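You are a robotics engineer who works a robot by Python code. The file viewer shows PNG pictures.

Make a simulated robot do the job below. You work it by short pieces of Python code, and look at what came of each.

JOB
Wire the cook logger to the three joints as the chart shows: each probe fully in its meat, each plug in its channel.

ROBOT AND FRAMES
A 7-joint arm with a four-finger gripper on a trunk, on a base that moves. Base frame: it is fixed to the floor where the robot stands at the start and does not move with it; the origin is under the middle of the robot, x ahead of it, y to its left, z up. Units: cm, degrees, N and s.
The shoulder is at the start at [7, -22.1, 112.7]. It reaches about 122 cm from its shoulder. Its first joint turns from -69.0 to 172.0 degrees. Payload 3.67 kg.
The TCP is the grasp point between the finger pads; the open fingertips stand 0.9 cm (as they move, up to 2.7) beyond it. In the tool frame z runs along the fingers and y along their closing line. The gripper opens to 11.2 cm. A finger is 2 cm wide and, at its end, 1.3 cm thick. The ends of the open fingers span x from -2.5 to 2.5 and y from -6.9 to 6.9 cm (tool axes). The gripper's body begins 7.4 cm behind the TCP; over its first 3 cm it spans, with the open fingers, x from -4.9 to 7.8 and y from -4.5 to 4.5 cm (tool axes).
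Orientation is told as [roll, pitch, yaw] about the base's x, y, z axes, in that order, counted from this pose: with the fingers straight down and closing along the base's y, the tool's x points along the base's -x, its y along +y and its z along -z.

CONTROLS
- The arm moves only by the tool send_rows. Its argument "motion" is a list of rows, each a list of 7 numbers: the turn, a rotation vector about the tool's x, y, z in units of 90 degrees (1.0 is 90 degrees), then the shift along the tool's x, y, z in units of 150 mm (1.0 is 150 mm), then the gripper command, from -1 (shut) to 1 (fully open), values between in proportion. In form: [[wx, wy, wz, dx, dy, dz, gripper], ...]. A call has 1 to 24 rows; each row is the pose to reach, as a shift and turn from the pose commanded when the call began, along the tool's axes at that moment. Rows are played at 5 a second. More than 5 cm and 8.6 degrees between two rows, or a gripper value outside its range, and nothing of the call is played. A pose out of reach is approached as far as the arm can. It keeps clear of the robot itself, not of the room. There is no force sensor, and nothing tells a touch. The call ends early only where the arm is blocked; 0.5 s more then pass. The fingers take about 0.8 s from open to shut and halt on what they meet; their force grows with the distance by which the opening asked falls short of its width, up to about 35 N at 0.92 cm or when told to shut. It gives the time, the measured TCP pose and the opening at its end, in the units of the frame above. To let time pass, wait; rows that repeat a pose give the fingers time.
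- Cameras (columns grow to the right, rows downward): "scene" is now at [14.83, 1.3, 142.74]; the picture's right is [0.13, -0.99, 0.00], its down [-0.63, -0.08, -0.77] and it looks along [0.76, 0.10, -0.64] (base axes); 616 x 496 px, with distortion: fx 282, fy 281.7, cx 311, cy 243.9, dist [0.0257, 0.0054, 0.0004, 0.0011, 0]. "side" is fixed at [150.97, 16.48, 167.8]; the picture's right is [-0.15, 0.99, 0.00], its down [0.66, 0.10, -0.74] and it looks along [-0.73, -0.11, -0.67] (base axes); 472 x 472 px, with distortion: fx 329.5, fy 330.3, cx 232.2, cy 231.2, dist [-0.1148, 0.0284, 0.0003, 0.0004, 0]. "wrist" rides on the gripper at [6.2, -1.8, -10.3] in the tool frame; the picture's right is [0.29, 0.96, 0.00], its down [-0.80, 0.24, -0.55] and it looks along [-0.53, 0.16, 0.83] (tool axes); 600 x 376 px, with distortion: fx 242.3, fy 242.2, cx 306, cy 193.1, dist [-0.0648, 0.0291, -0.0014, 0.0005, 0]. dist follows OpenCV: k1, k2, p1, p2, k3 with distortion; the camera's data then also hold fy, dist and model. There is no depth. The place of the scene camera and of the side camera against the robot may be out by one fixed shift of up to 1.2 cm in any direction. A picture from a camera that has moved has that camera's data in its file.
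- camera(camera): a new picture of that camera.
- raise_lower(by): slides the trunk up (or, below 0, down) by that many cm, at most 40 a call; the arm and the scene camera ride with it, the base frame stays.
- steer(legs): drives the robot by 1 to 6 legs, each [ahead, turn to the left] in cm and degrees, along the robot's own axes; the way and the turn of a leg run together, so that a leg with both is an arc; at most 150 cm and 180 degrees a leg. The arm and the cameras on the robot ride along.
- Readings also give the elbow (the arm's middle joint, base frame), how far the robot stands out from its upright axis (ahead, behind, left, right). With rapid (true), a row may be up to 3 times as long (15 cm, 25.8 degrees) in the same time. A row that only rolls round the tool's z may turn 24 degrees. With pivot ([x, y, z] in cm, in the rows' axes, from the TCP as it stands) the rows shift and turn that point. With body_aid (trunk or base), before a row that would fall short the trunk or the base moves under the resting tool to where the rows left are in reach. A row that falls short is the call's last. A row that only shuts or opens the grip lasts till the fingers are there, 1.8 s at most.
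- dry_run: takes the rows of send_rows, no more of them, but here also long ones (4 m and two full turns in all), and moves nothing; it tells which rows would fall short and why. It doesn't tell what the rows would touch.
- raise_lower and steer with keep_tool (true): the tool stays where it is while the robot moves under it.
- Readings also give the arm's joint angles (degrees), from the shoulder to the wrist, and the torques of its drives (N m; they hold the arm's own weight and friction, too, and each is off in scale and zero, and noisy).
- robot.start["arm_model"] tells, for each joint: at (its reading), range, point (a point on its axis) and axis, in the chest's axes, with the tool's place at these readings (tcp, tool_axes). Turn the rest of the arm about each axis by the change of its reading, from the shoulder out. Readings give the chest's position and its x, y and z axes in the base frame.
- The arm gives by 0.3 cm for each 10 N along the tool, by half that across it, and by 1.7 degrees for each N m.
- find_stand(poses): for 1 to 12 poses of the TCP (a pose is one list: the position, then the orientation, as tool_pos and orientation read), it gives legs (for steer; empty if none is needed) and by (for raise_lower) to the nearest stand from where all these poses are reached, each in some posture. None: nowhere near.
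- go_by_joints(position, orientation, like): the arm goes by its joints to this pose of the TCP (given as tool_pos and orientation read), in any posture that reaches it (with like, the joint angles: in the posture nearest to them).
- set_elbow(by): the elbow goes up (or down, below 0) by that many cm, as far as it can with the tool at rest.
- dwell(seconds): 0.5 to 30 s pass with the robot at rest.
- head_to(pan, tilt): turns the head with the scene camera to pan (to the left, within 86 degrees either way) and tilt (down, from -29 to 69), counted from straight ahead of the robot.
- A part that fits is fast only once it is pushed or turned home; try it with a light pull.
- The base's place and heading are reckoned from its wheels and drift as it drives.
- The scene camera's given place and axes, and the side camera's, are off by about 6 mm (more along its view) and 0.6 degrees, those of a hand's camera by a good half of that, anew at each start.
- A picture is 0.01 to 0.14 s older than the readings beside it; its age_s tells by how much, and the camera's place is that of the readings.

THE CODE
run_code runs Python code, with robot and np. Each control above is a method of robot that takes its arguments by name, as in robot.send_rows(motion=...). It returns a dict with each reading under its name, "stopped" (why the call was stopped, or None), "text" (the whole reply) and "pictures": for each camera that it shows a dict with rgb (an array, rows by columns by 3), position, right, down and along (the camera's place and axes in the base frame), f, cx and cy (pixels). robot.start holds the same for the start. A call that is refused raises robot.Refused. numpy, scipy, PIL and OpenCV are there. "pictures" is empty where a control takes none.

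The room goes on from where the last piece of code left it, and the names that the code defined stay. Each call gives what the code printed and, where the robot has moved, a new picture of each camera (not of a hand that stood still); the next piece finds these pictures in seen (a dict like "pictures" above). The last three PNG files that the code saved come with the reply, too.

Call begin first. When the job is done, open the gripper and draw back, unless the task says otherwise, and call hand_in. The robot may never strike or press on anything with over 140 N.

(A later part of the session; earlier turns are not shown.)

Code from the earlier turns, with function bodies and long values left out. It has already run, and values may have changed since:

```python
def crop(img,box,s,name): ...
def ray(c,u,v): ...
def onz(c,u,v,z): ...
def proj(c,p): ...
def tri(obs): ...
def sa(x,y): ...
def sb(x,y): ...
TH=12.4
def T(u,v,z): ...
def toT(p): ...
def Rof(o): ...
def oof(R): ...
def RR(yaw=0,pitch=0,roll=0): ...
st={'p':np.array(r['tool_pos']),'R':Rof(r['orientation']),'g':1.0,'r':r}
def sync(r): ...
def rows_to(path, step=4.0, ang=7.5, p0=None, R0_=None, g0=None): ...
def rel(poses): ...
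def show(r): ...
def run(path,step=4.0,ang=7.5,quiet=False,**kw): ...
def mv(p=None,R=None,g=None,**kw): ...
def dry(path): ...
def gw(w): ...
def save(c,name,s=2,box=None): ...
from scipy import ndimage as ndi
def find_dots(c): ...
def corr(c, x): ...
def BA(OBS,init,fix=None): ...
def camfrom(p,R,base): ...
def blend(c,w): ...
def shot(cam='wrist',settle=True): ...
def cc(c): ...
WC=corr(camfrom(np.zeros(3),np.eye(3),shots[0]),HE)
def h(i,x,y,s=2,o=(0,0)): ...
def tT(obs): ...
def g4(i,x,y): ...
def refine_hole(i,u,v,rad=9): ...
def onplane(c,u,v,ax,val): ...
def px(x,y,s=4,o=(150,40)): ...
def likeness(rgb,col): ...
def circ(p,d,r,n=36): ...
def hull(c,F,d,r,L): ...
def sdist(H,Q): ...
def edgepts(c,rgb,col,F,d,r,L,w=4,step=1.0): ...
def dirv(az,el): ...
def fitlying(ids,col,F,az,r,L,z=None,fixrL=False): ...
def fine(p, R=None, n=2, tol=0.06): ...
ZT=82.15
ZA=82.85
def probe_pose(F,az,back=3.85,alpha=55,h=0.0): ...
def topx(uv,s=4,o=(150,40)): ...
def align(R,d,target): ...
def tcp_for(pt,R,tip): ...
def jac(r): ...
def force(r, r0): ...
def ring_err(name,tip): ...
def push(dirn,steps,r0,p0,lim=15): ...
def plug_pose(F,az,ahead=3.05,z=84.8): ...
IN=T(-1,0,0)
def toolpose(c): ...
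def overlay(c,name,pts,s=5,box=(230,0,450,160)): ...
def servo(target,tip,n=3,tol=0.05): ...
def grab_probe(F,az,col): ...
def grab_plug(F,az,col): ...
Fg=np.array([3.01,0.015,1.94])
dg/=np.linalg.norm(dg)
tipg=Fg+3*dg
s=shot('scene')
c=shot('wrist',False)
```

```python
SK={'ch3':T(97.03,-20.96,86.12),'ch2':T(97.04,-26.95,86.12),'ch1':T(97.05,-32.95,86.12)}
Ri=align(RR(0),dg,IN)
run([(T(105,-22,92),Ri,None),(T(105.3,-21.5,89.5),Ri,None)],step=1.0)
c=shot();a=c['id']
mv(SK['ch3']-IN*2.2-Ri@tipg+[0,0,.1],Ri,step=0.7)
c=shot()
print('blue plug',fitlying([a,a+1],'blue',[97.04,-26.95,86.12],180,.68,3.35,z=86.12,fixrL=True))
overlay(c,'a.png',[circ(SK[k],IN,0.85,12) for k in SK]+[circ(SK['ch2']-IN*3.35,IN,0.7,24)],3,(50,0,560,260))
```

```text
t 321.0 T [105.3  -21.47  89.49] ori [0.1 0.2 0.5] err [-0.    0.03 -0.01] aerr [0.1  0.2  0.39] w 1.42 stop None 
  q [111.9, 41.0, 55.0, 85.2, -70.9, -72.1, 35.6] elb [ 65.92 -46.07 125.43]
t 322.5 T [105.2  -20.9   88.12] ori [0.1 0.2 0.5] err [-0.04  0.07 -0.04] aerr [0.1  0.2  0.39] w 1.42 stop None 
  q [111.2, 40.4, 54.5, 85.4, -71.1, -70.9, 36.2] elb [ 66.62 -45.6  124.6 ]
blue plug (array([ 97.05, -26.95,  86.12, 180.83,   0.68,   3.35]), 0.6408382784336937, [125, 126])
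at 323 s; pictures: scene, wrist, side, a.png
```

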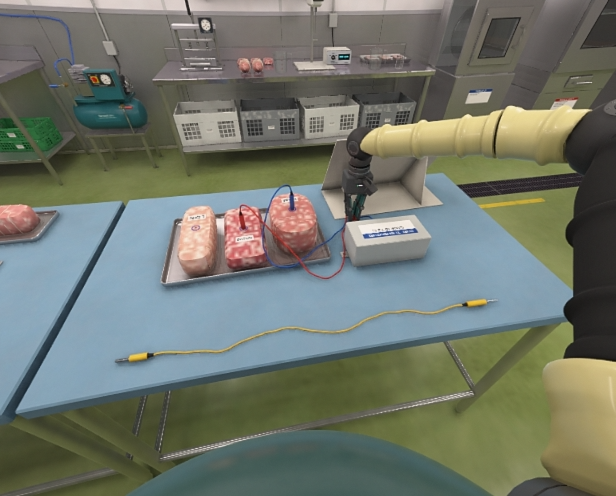

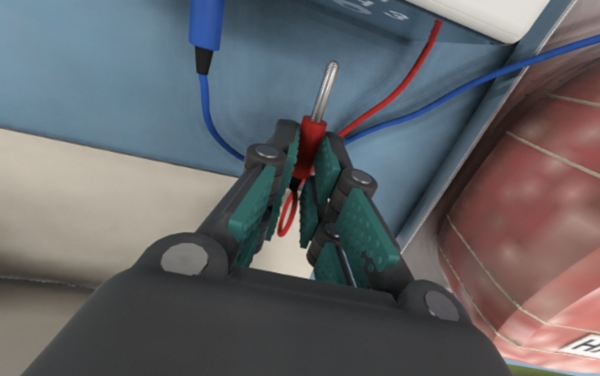

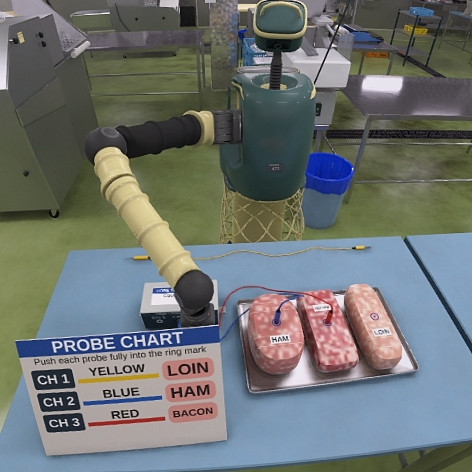

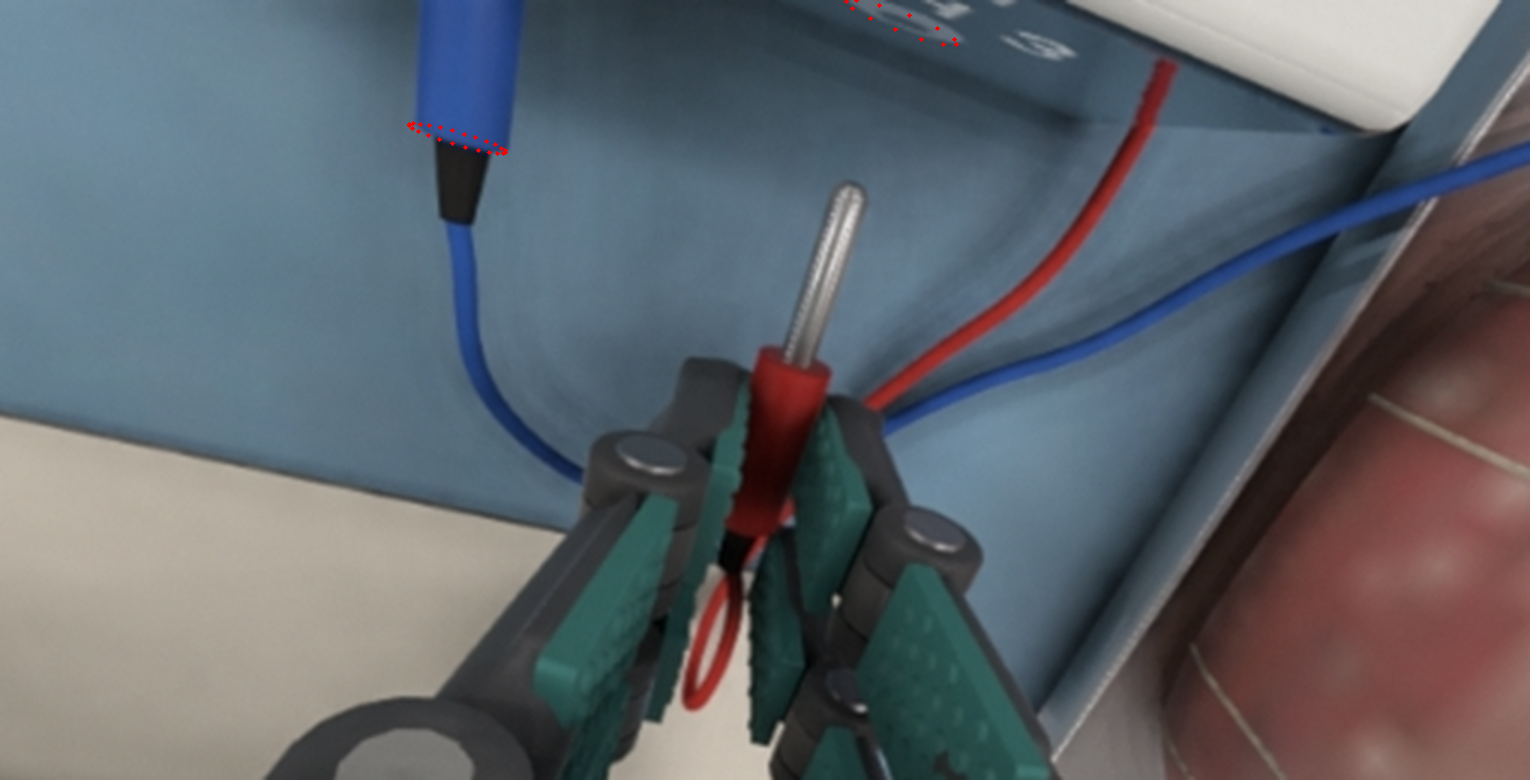

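```python
mv(st['p']+IN*1.6,step=.5,quiet=True)
c=servo(SK['ch3']-IN*0.5,tipg,4)
r0=robot.dwell(seconds=0.5);p0=(st['p'].copy(),np.array(r0['tool_pos']))
ok=push(IN,[.25]*6,r0,p0,8)
c=shot();save(c,'a.png',5,(200,30,420,250));p,R=toolpose(c);print('tip',toT(p+R@tipg))
if ok:
    push(IN,[.4,.4,.3,.3,.3,.2,.2,.15,.15,.15,.15],r0,p0,16)
    c=shot();save(c,'b.png',5,(200,30,420,250));p,R=toolpose(c);print('handle front',toT(p+R@Fg))
```

```text
err [-0.05 -0.12 -0.16] dir [-57.3   -0.38   0.13]
err [ 0.05  0.11 -0.03] dir [-57.3   -0.38   0.12]
err [-0.06 -0.13  0.02] dir [-57.3   -0.41   0.19]
err [-0.04  0.03 -0.04] dir [-57.3   -0.4    0.15]
cmd 0.25 got [-0.32 -0.07 -0.12] F [ 0.4  0.6 -0.7] w 1.42 ori [0.2  0.1  0.39]
cmd 0.50 got [-0.48 -0.06  0.05] F [ 0.6  0.5 -0.9] w 1.42 ori [0.1  0.2  0.39]
cmd 0.75 got [-0.66 -0.05 -0.1 ] F [ 1.1  0.6 -1.3] w 1.42 ori [0.2  0.2  0.39]
cmd 1.00 got [-0.99  0.1  -0.06] F [ 0.5 -2.7 -1.7] w 1.42 ori [ 0.3   0.2  -0.02]
cmd 1.25 got [-1.3  -0.09 -0.03] F [-0.6 -2.2 -1.9] w 1.42 ori [ 0.    0.3  -0.31]
cmd 1.50 got [-1.42 -0.07 -0.1 ] F [ 0.6 -2.4 -2.7] w 1.42 ori [ 0.1   0.3  -0.31]
tip [ 96.2  -20.99  86.12]
cmd 1.90 got [-1.8  -0.03 -0.05] F [-4.9 -3.2 -2.1] w 1.42 ori [ 0.1   0.1  -0.41]
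cmd 2.30 got [-2.25 -0.07 -0.05] F [-2.6 -2.2 -1.2] w 1.42 ori [ 0.1  -0.   -0.41]
cmd 2.60 got [-2.48 -0.06 -0.01] F [-4.3 -1.3 -1.3] w 1.42 ori [ 0.1  -0.1  -0.31]
cmd 2.90 got [-2.59  0.03  0.  ] F [-9.7 -1.  -2.9] w 1.42 ori [ 0.   -0.3  -0.21]
cmd 3.20 got [-2.89 -0.06 -0.11] F [-8.1 -2.5 -2.5] w 1.42 ori [ 0.1  -0.3  -0.41]
cmd 3.40 got [-3.13 -0.01 -0.02] F [-7.9 -1.2 -2.6] w 1.42 ori [ 0.1  -0.3  -0.41]
cmd 3.60 got [-3.3  -0.04  0.04] F [-8.5 -2.6 -4.5] w 1.42 ori [ 0.2  -0.2  -0.51]
cmd 3.75 got [-3.55 -0.08 -0.16] F [-8.4 -1.5 -3.1] w 1.42 ori [ 0.1  -0.2  -0.41]
cmd 3.90 got [-3.55  0.06 -0.16] F [-8.1 -1.  -3.9] w 1.42 ori [ 0.1  -0.3  -0.21]
cmd 4.05 got [-3.55  0.06 -0.15] F [-11.5  -1.2  -3.6] w 1.42 ori [ 0.   -0.4  -0.21]
cmd 4.20 got [-3.56  0.06 -0.13] F [-18.   -2.5  -4.1] w 1.42 ori [ 0.2  -0.6  -0.21]
limit
handle front [ 97.01 -20.9   86.06]
at 347 s; pictures: scene, wrist, side, a.png, b.png
```

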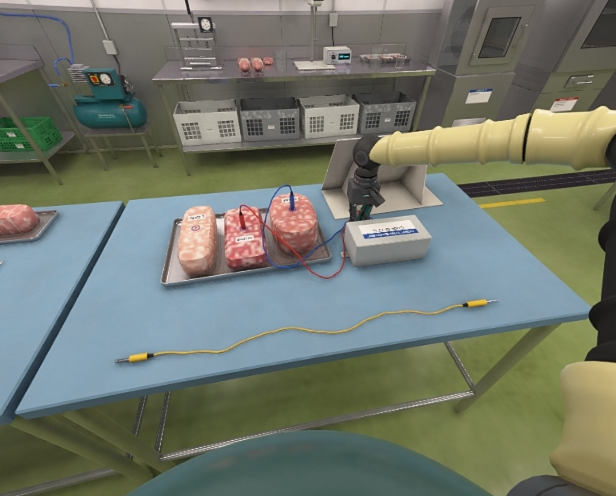

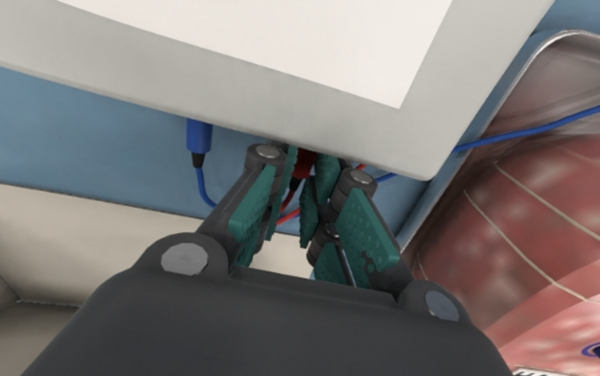

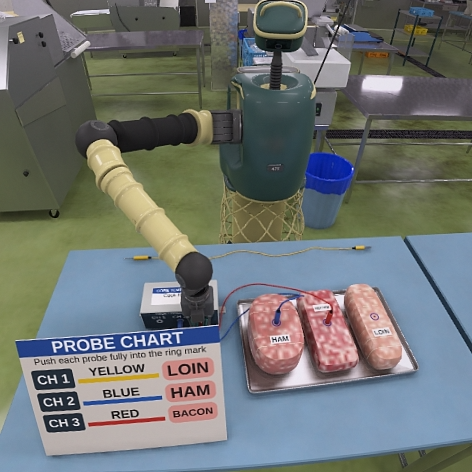

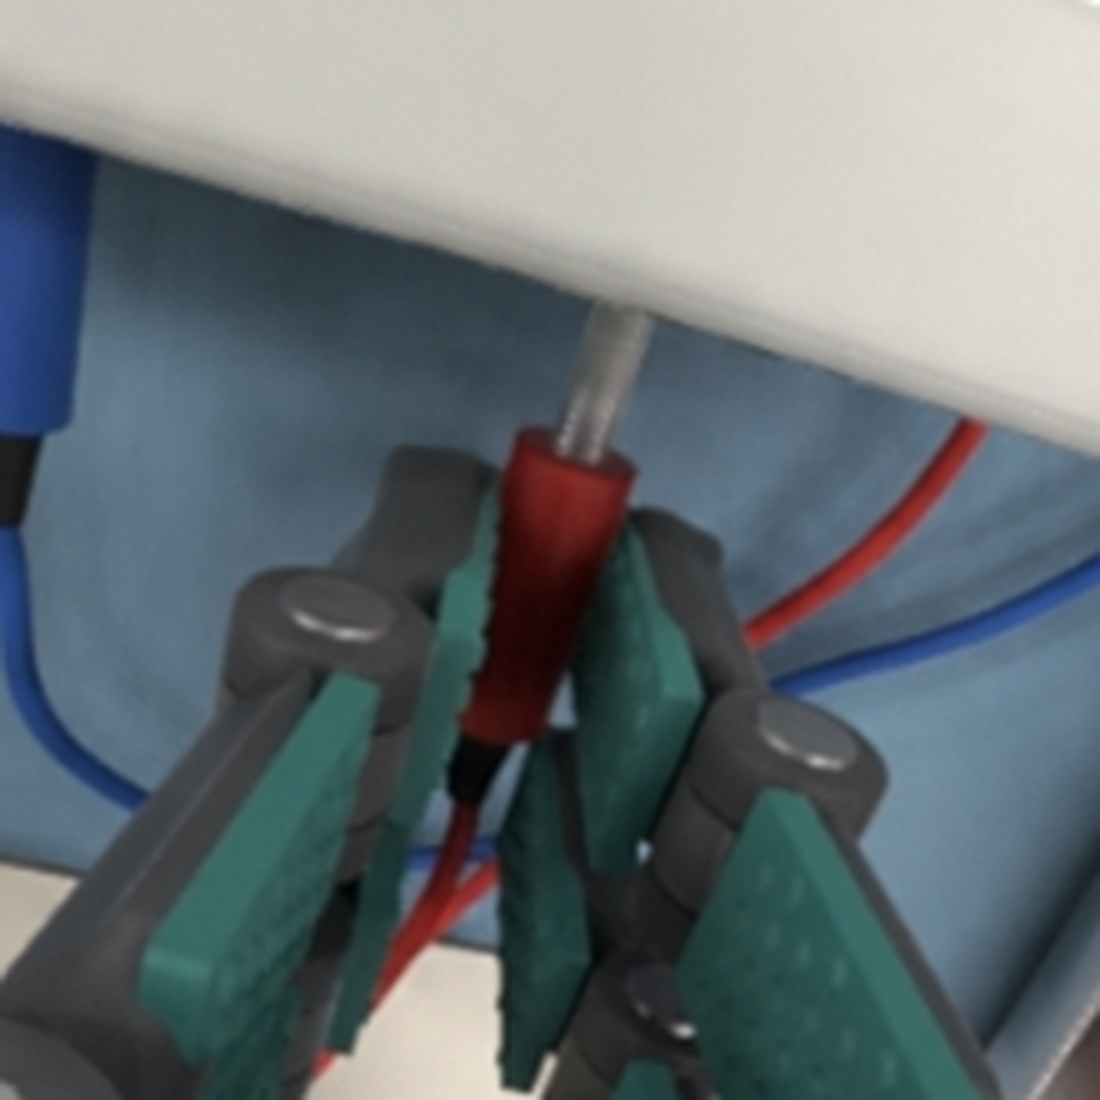

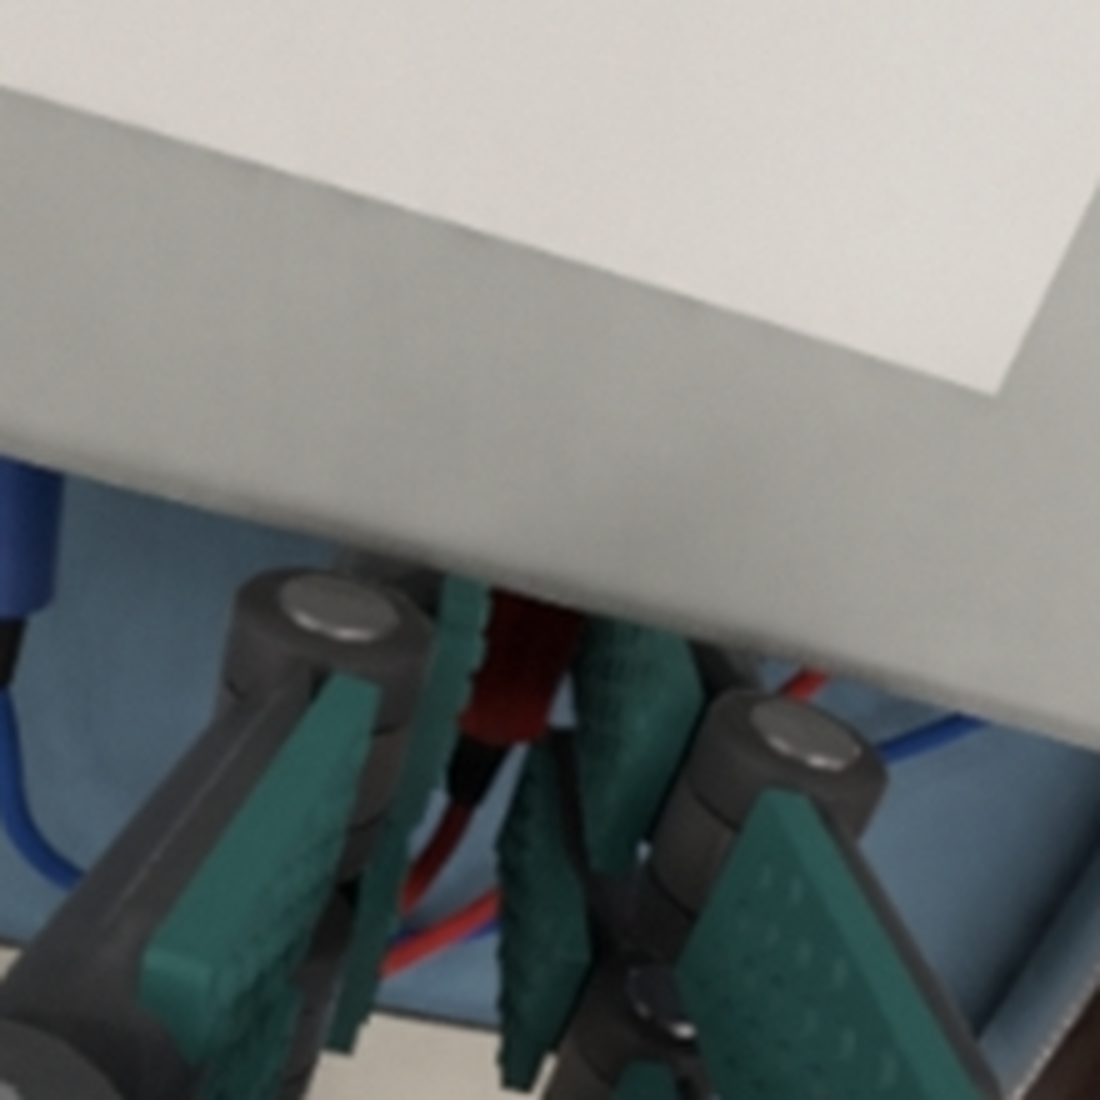

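```python
def pulltest_release():
    for s in [.3,.25,.15,.1,.08,.08]:
        mv(st['p']-IN*s,quiet=True);r=robot.dwell(seconds=0.5);f=force(r,r0)
        print('pull',toT(np.array(r['tool_pos'])-p0[1]),f.round(1))
        if f[0]>2.2: break
    push(IN,[.35,.2,.15,.12,.1,.1],r0,p0,15)
    push(-IN,[.3],r0,p0,20)
    mv(g=gw(3.2),quiet=True);robot.dwell(seconds=0.5)
    mv(st['p']+[0,0,3.5]-IN*0.8,step=1,quiet=True)
pulltest_release()
mv(T(105.5,-22,92),step=1.5)
c=shot();save(c,'a.png',3,(100,0,500,260))
print('red plug',fitlying([c['id']],'red',[97.04,-20.95,86.12],180,.68,3.35,z=86.12,fixrL=True))
print('blue plug',fitlying([c['id']],'blue',[97.04,-26.95,86.12],180,.68,3.35,z=86.12,fixrL=True))
```

```text
pull [-3.55  0.06 -0.15] [-8.5 -2.4 -3.4]
pull [-3.54  0.06 -0.18] [-2.2 -2.6 -4.9]
pull [-3.53  0.06 -0.19] [ 4.8 -3.1 -3.8]
cmd 3.85 got [-3.54  0.06 -0.17] F [-4.2 -1.4 -4.6] w 1.42 ori [ 0.1   0.   -0.21]
cmd 4.05 got [-3.55  0.06 -0.15] F [-11.1  -1.6  -4.8] w 1.42 ori [ 0.1  -0.4  -0.21]
cmd 4.20 got [-3.57  0.07 -0.13] F [-17.8  -0.6  -3.3] w 1.42 ori [ 0.2  -0.6  -0.21]
limit
cmd -3.90 got [-3.56  0.08 -0.15] F [-9.  -1.8 -4.7] w 1.42 ori [ 0.1  -0.4  -0.21]
t 357.4 T [105.55 -21.98  92.01] ori [0.2 0.4 0. ] err [0.05 0.02 0.01] aerr [ 0.2   0.4  -0.12] w 3.23 stop None 
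  q [113.2, 41.2, 55.6, 84.4, -69.9, -74.1, 35.1] elb [ 65.38 -45.76 126.1 ]
red plug (array([ 97.02, -20.96,  86.12, 179.6 ,   0.68,   3.35]), 0.21594226530865238, [175])
blue plug (array([ 97.07, -26.94,  86.12, 179.98,   0.68,   3.35]), 0.2431431167597147, [113])
at 358 s; pictures: scene, wrist, side, a.png
```

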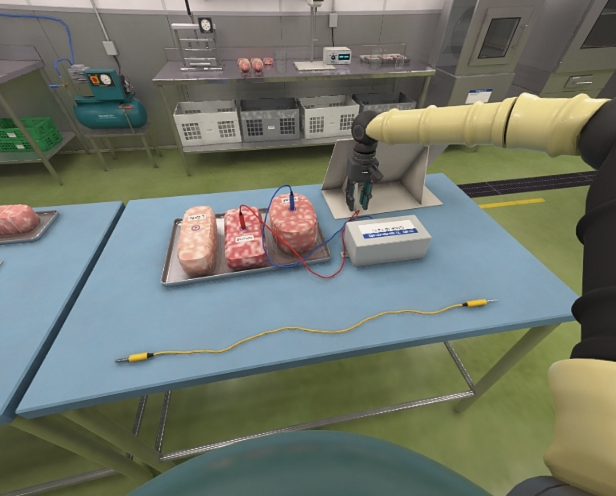

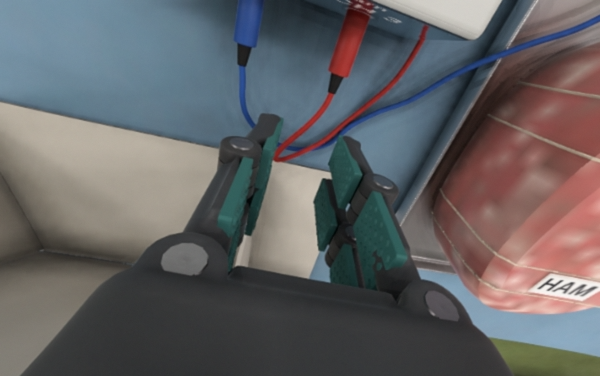

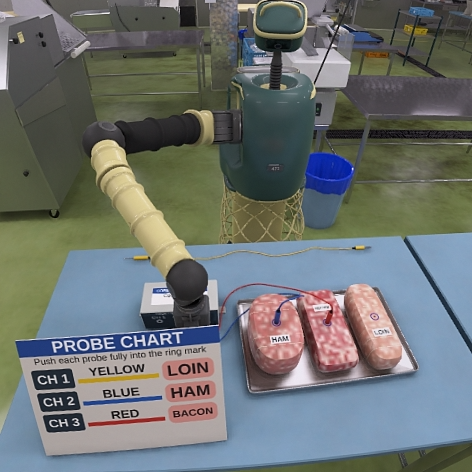

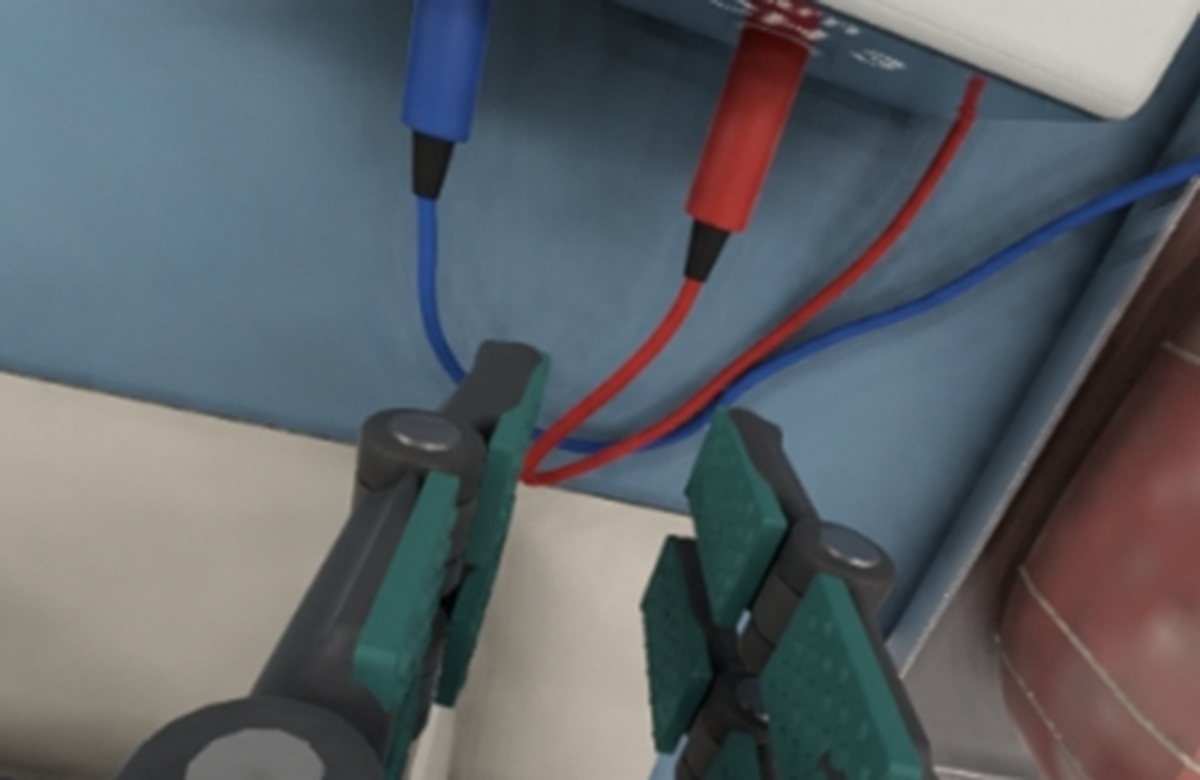

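```python
run([(T(102,-24,101),None,gw(2.8)),(T(90,-32,108),RR(30),None),(T(74,-44,112),RR(90),None)])
q=st['r']['joint angles']
like=q[:4]+[q[4]+180,-q[5],q[6]+180];print(like)
r=robot.go_by_joints(position=list(map(float,T(74,-44,112))),orientation=[0,0,90+TH],like=like)
sync(r);st['p']=T(74,-44,112);st['R']=RR(90);show(r)
p,R=probe_pose([68.6,-45.33],-89.5)
print(dry([(p+[0,0,14],R,None),(p,R,None),(p+[0,0,14],R,None),(T(72,-20,106),RR(150,0),None),(T(78,5,108),RR(230,0),None)]))
```

```text
t 362.3 T [ 74.21 -44.11 111.99] ori [-0.1 -0.1 90. ] err [ 0.21 -0.11 -0.01] aerr [ 0.1 -0.1 -0. ] w 2.82 stop None 
  q [142.2, 83.5, 61.3, 114.9, -74.8, -108.5, -57.5] elb [ 34.04 -65.47 117.99]
[142.2, 83.5, 61.3, 114.9, 105.2, 108.5, 122.5]
t 370.1 T [ 74.02 -43.93 111.92] ori [ 0.1 -0.1 90.3] err [ 0.02  0.07 -0.08] aerr [0.1 0.1 0.3] w 2.82 stop None 
  q [145.1, 83.0, 58.4, 114.9, 105.6, 108.4, 122.4] elb [ 33.72 -65.2  117.8 ]
every row is in reach
at 370 s; pictures: scene, wrist, side
```

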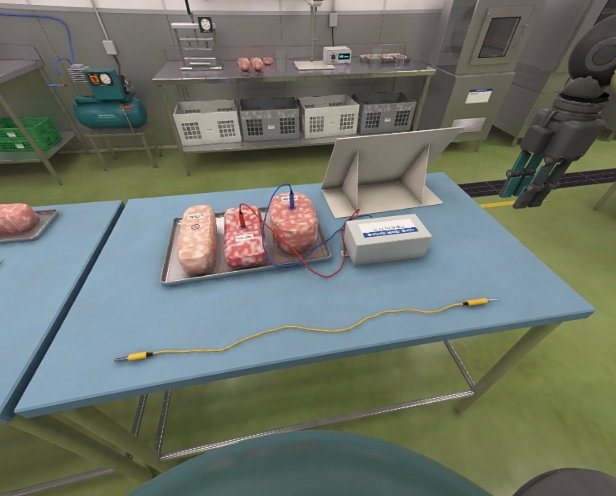

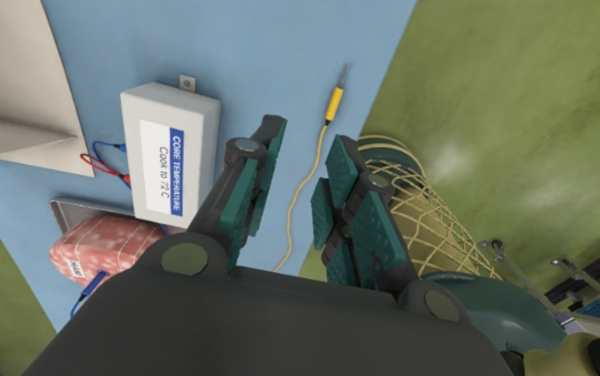

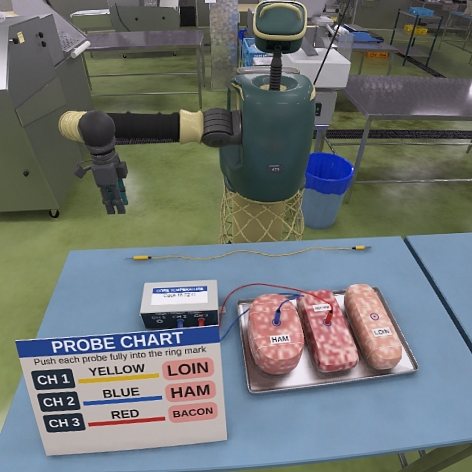

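```python
run([(T(70,-42,102),RR(90.5,20),None),(p+[0,0,11],R,None)],step=3,ang=6);c=shot();a=c['id']
mv(p+[0,0,3],R,step=2);c=shot();save(c,'a.png',4,(150,40,450,300))
Fy,_,_=res=fitlying([a,a+1],'yellow',[68.6,-45.33,ZA],-89.5,.68,5.0,z=ZA,fixrL=True);print(res)
```

```text
t 372.5 T [ 68.54 -40.81  96.65] ori [-0.3 55.4 90.4] err [-0.02 -0.01  0.03] aerr [-0.4  -0.17  0.15] w 2.82 stop None 
  q [140.6, 63.7, 28.2, 138.8, 67.9, 115.5, 152.0] elb [ 45.14 -59.95 128.78]
t 374.9 T [ 68.59 -40.94  88.64] ori [-0.2 55.1 90.5] err [ 0.03 -0.15  0.02] aerr [-0.1  -0.12  0.16] w 2.82 stop None 
  q [136.5, 54.2, 17.8, 137.2, 66.4, 102.9, 162.2] elb [ 51.36 -55.51 132.16]
(array([ 68.5 , -45.38,  82.85, -89.55,   0.68,   5.  ]), 0.5232787313428405, [117, 160])
at 375 s; pictures: scene, wrist, side, a.png
```

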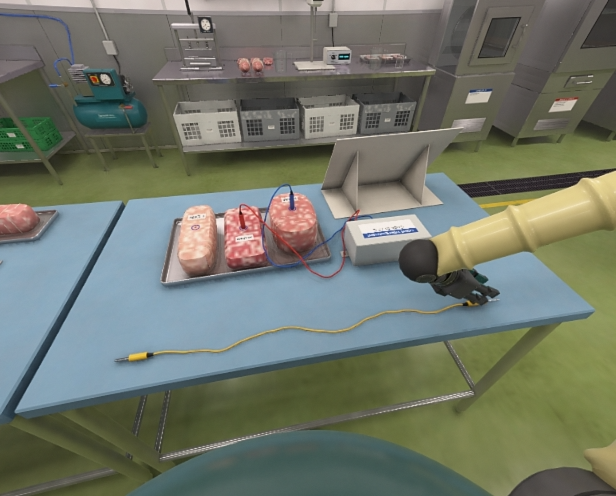

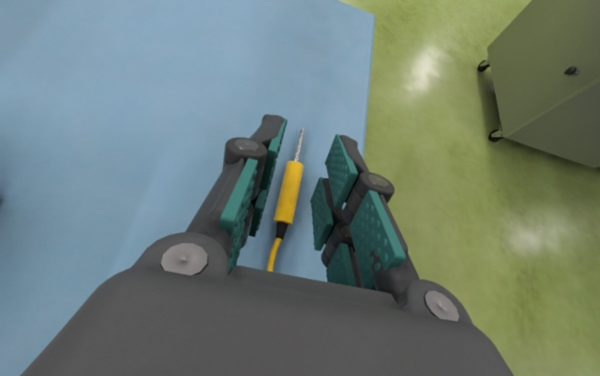

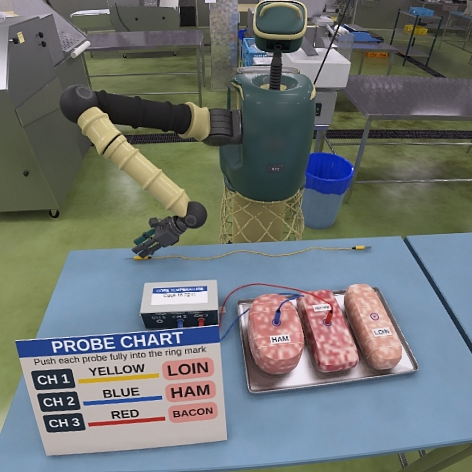

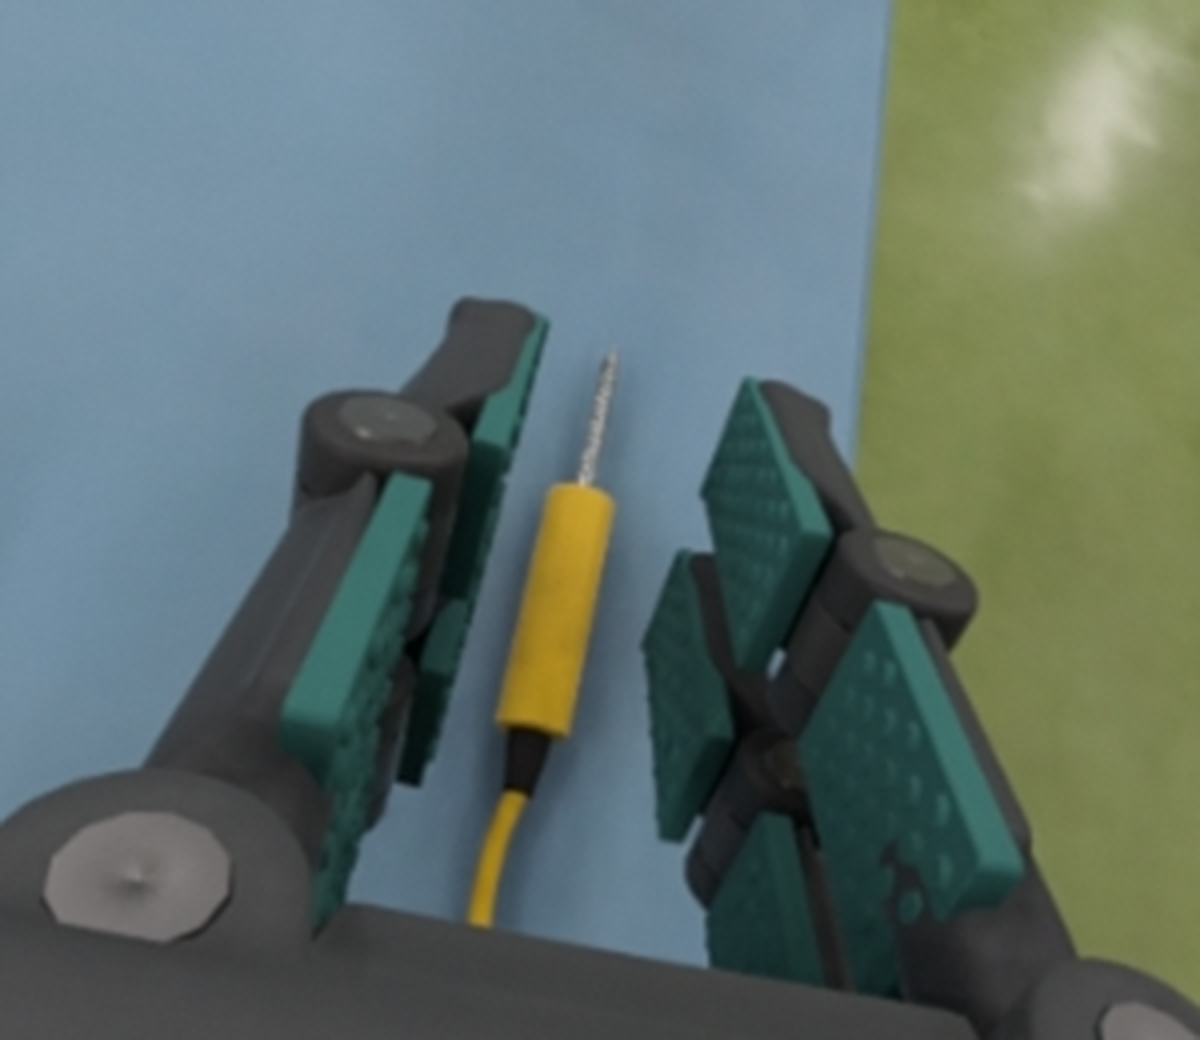

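```python
Fg,dg=grab_probe([68.52,-45.37],-89.55,'yellow')
```

```text
e [0.08 0.06 0.  ]
0.4 [ 0.09 -0.08  0.4 ] [-0.5 -0.3  0.5]
0.2 [-0.01 -0.05  0.25] [-0.3 -0.6 -0.4]
0.05 [0.11 0.05 0.04] [-0.5 -0.7  0. ]
-0.1 [ 0.08  0.02 -0.12] [-0.2  0.3 -4.1]
(array([ 68.49, -45.25,  82.85, -89.91,   0.68,   5.  ]), 0.7100481260316301, [184])
t 382.7 T [ 68.56 -40.87  85.55] ori [-0.2 54.9 90.7] err [ 0.02 -0.07  0.03] aerr [ 0.1  -0.11  0.41] w 1.43 stop None 
  q [132.0, 53.4, 18.1, 136.2, 64.6, 101.3, 164.9] elb [ 53.14 -54.97 130.67]
[0.4  0.05 5.28] [0.58 0.   0.82]
t 384.2 T [ 68.52 -40.85  87.53] ori [-0.2 54.6 90.6] err [-0.03 -0.05  0.01] aerr [ 0.4  -0.11  0.31] w 1.43 stop None 
  q [135.0, 54.0, 17.8, 136.9, 65.8, 102.1, 163.1] elb [ 51.81 -55.39 131.61]
[648.04 236.05] [611.58 406.88] [555.51 671.74]
at 385 s; pictures: scene, wrist, side, a.png
```

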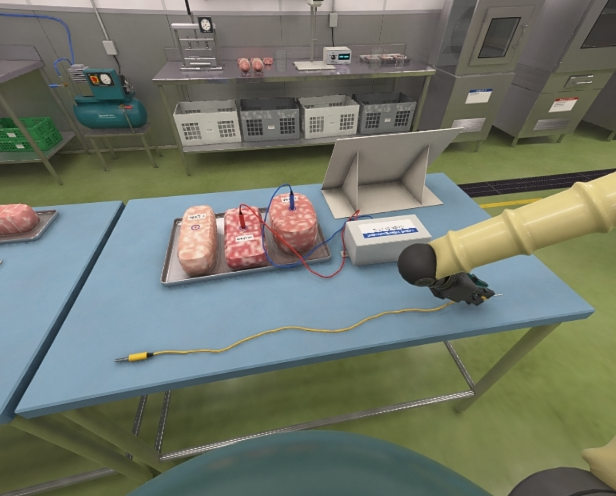

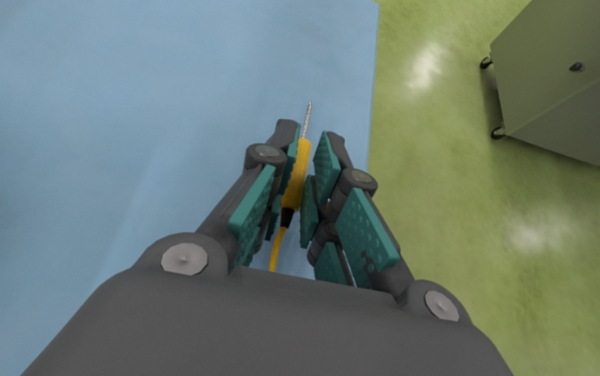

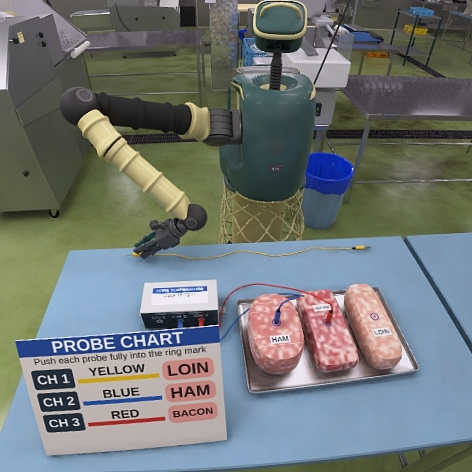

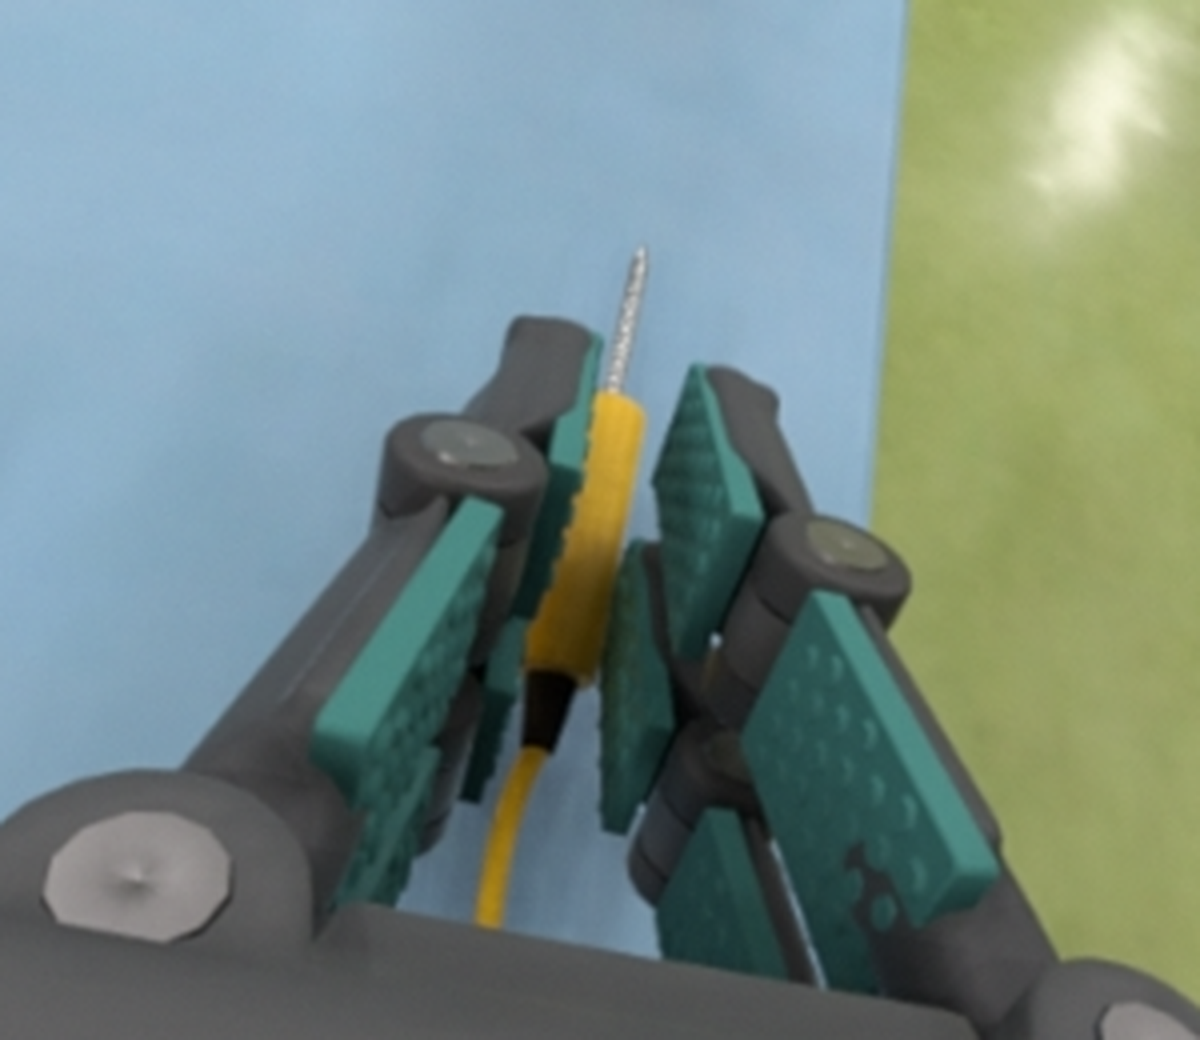

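```python
Fg=np.array([0.32,0.01,5.33]);dg=np.array([0.577,0.0,0.817]);dg/=np.linalg.norm(dg);tipg=Fg+3.97*dg;print(topx(proj(WC,tipg)))
robot.head_to(pan=5,tilt=42)
run([(T(71,-37,96),RR(90.5,45),None),(T(75,-26,108),RR(100,0),None),(T(80,-4,111),RR(170,0),None),(T(85,18,110),RR(245,-5),None)],step=2.5,ang=6)
s=shot('scene');save(s,'a.png',3,(100,110,520,400))
```

```text
[643.62 239.72]
t 394.3 T [ 84.94  18.03 110.23] ori [  -0.2   -4.7 -115. ] err [-0.06  0.03  0.23] aerr [ 0.36  0.05 -0.02] w 1.43 stop None 
  q [120.4, 17.1, 76.3, 98.8, 119.3, 87.1, 11.1] elb [ 71.45 -25.73 136.62]
at 395 s; pictures: scene, wrist, side, a.png
```

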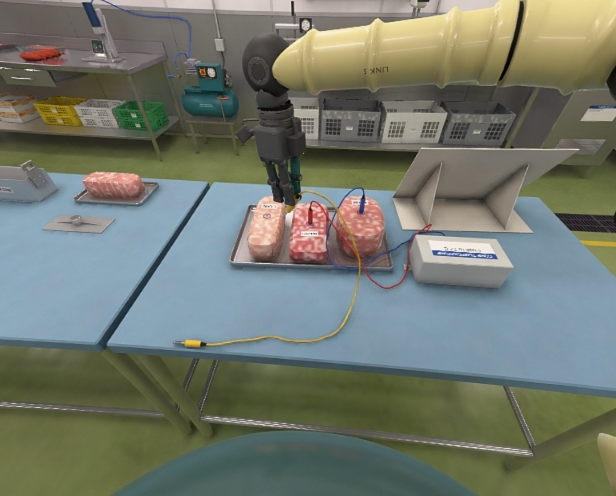

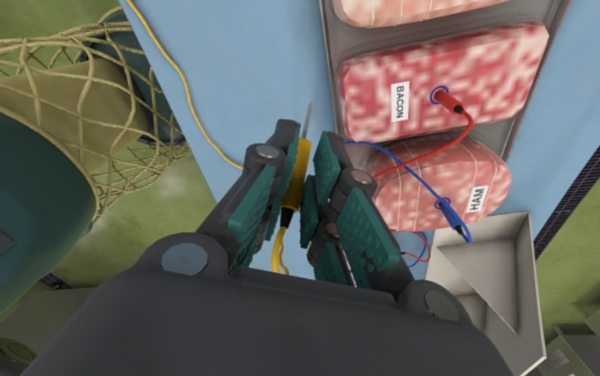

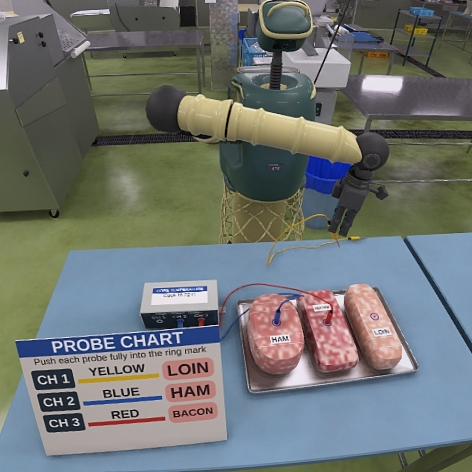

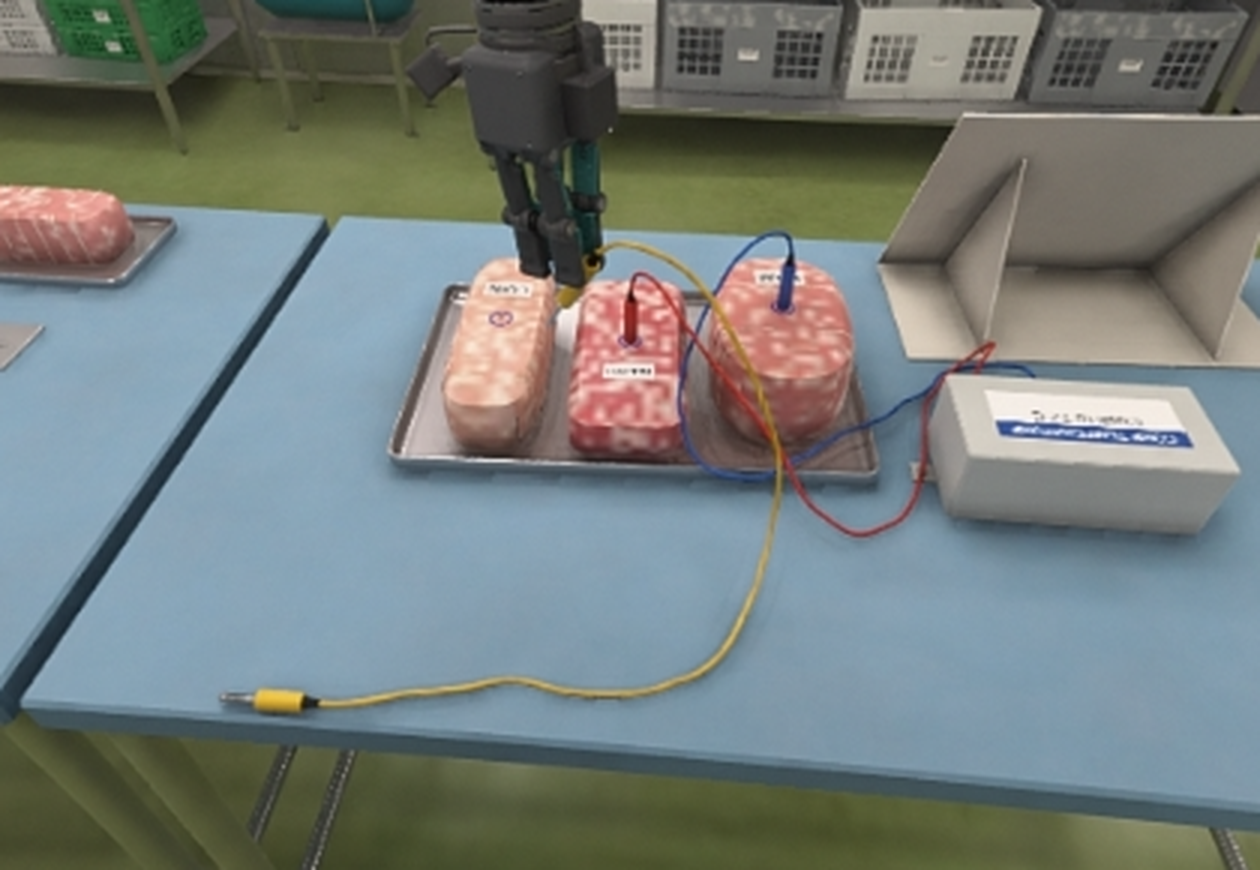

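```python
def yplug(s=None):
    s=s or shot('scene')
    lk=likeness(s['rgb'],'yellow');im=s['rgb'].astype(int)
    m=(lk>0.55)&(im[...,0]>im[...,1]+10);m[:270]=0;m[:,330:]=0
    m=ndi.binary_opening(m,np.ones((4,4)));lab,n=ndi.label(m)
    if not n: return None
    k=np.argmax(ndi.sum(m,lab,range(1,n+1)))+1;y,x=ndi.center_of_mass(lab==k)
    return toT(onz(s,x,y,ZA))
print(yplug(s),'edge',toT(onz(s,100+280/3,110+718/3,ZT)))
print(yplug())
for pos,R in[(T(89,18,110),RR(255,-8)),(T(93,19,110),RR(265,-14)),(T(96,22,109),RR(275,-22))]:
    mv(pos,R,step=1,ang=3,quiet=True);print(yplug())
s=shot('scene');save(s,'a.png',3,(100,110,520,400))
```

```text
[64.32 38.04 82.85] edge [63.35 37.65 82.15]
[64.33 38.04 82.85]
[64.03 38.06 82.85]
None
None
at 403 s; pictures: scene, wrist, side, a.png
```

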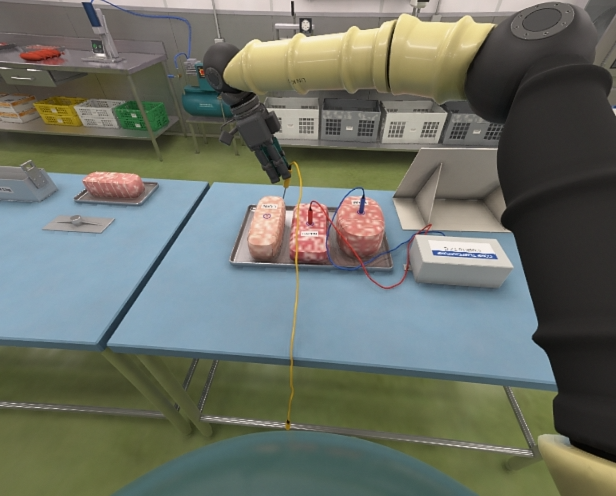

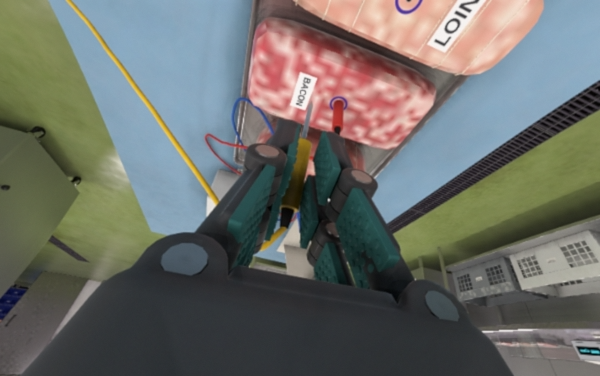

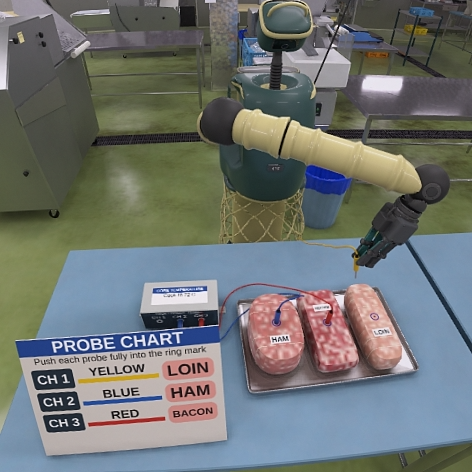

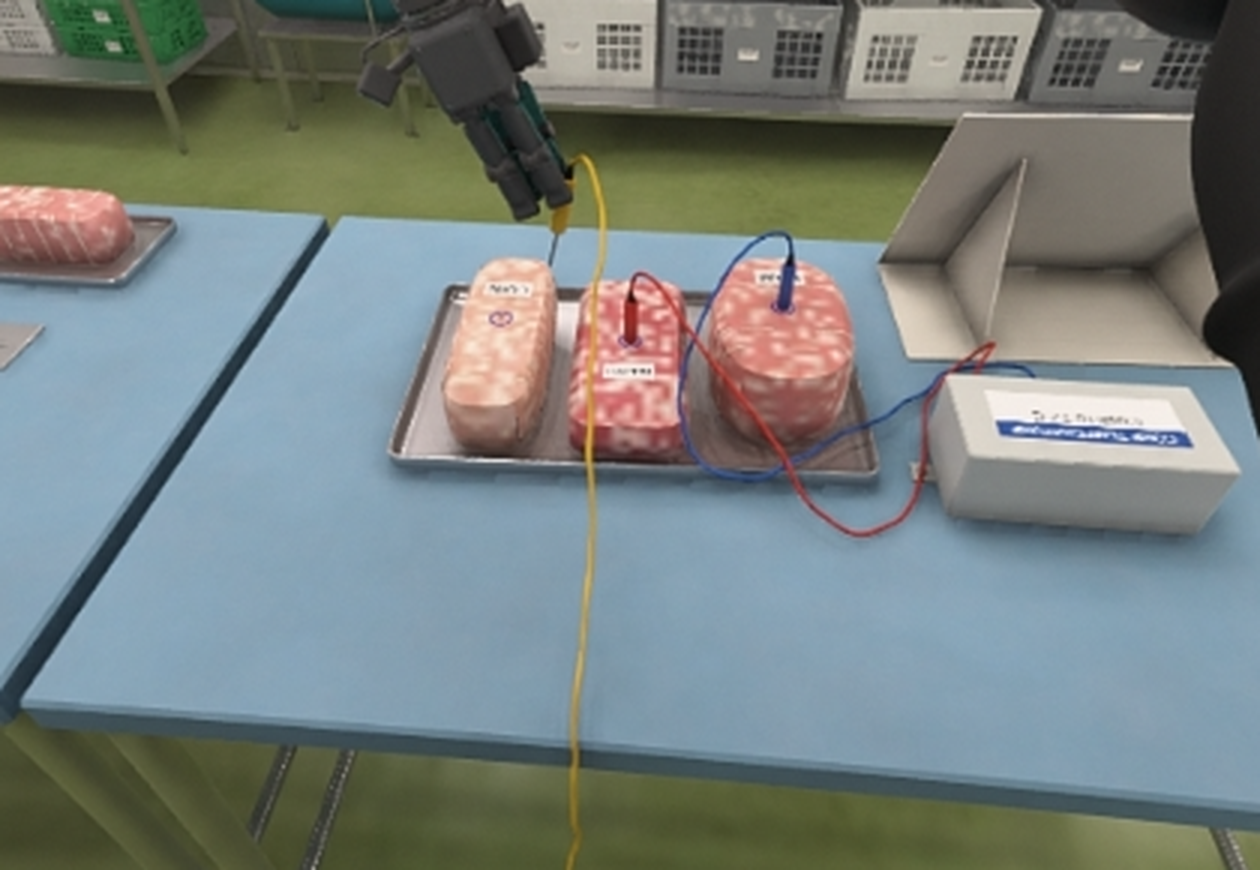

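```python
robot.head_to(pan=8,tilt=55)
s=shot('scene');save(s,'a.png',3,(160,200,440,440))
c=shot('wrist',False);save(c,'b.png',4,(150,40,450,300))
print(dry([(T(90,22,125),RR(270,0),None),(T(78,22,142),RR(270,30),None),(T(68,22,155),RR(270,50),None),(T(67,22,172),RR(270,60),None)]))
print(st['r']['trunk travel left (down, up)'])
```

```text
every row is in reach
[-56.7, 27.3]
at 409 s; pictures: scene, wrist, side, a.png, b.png
```

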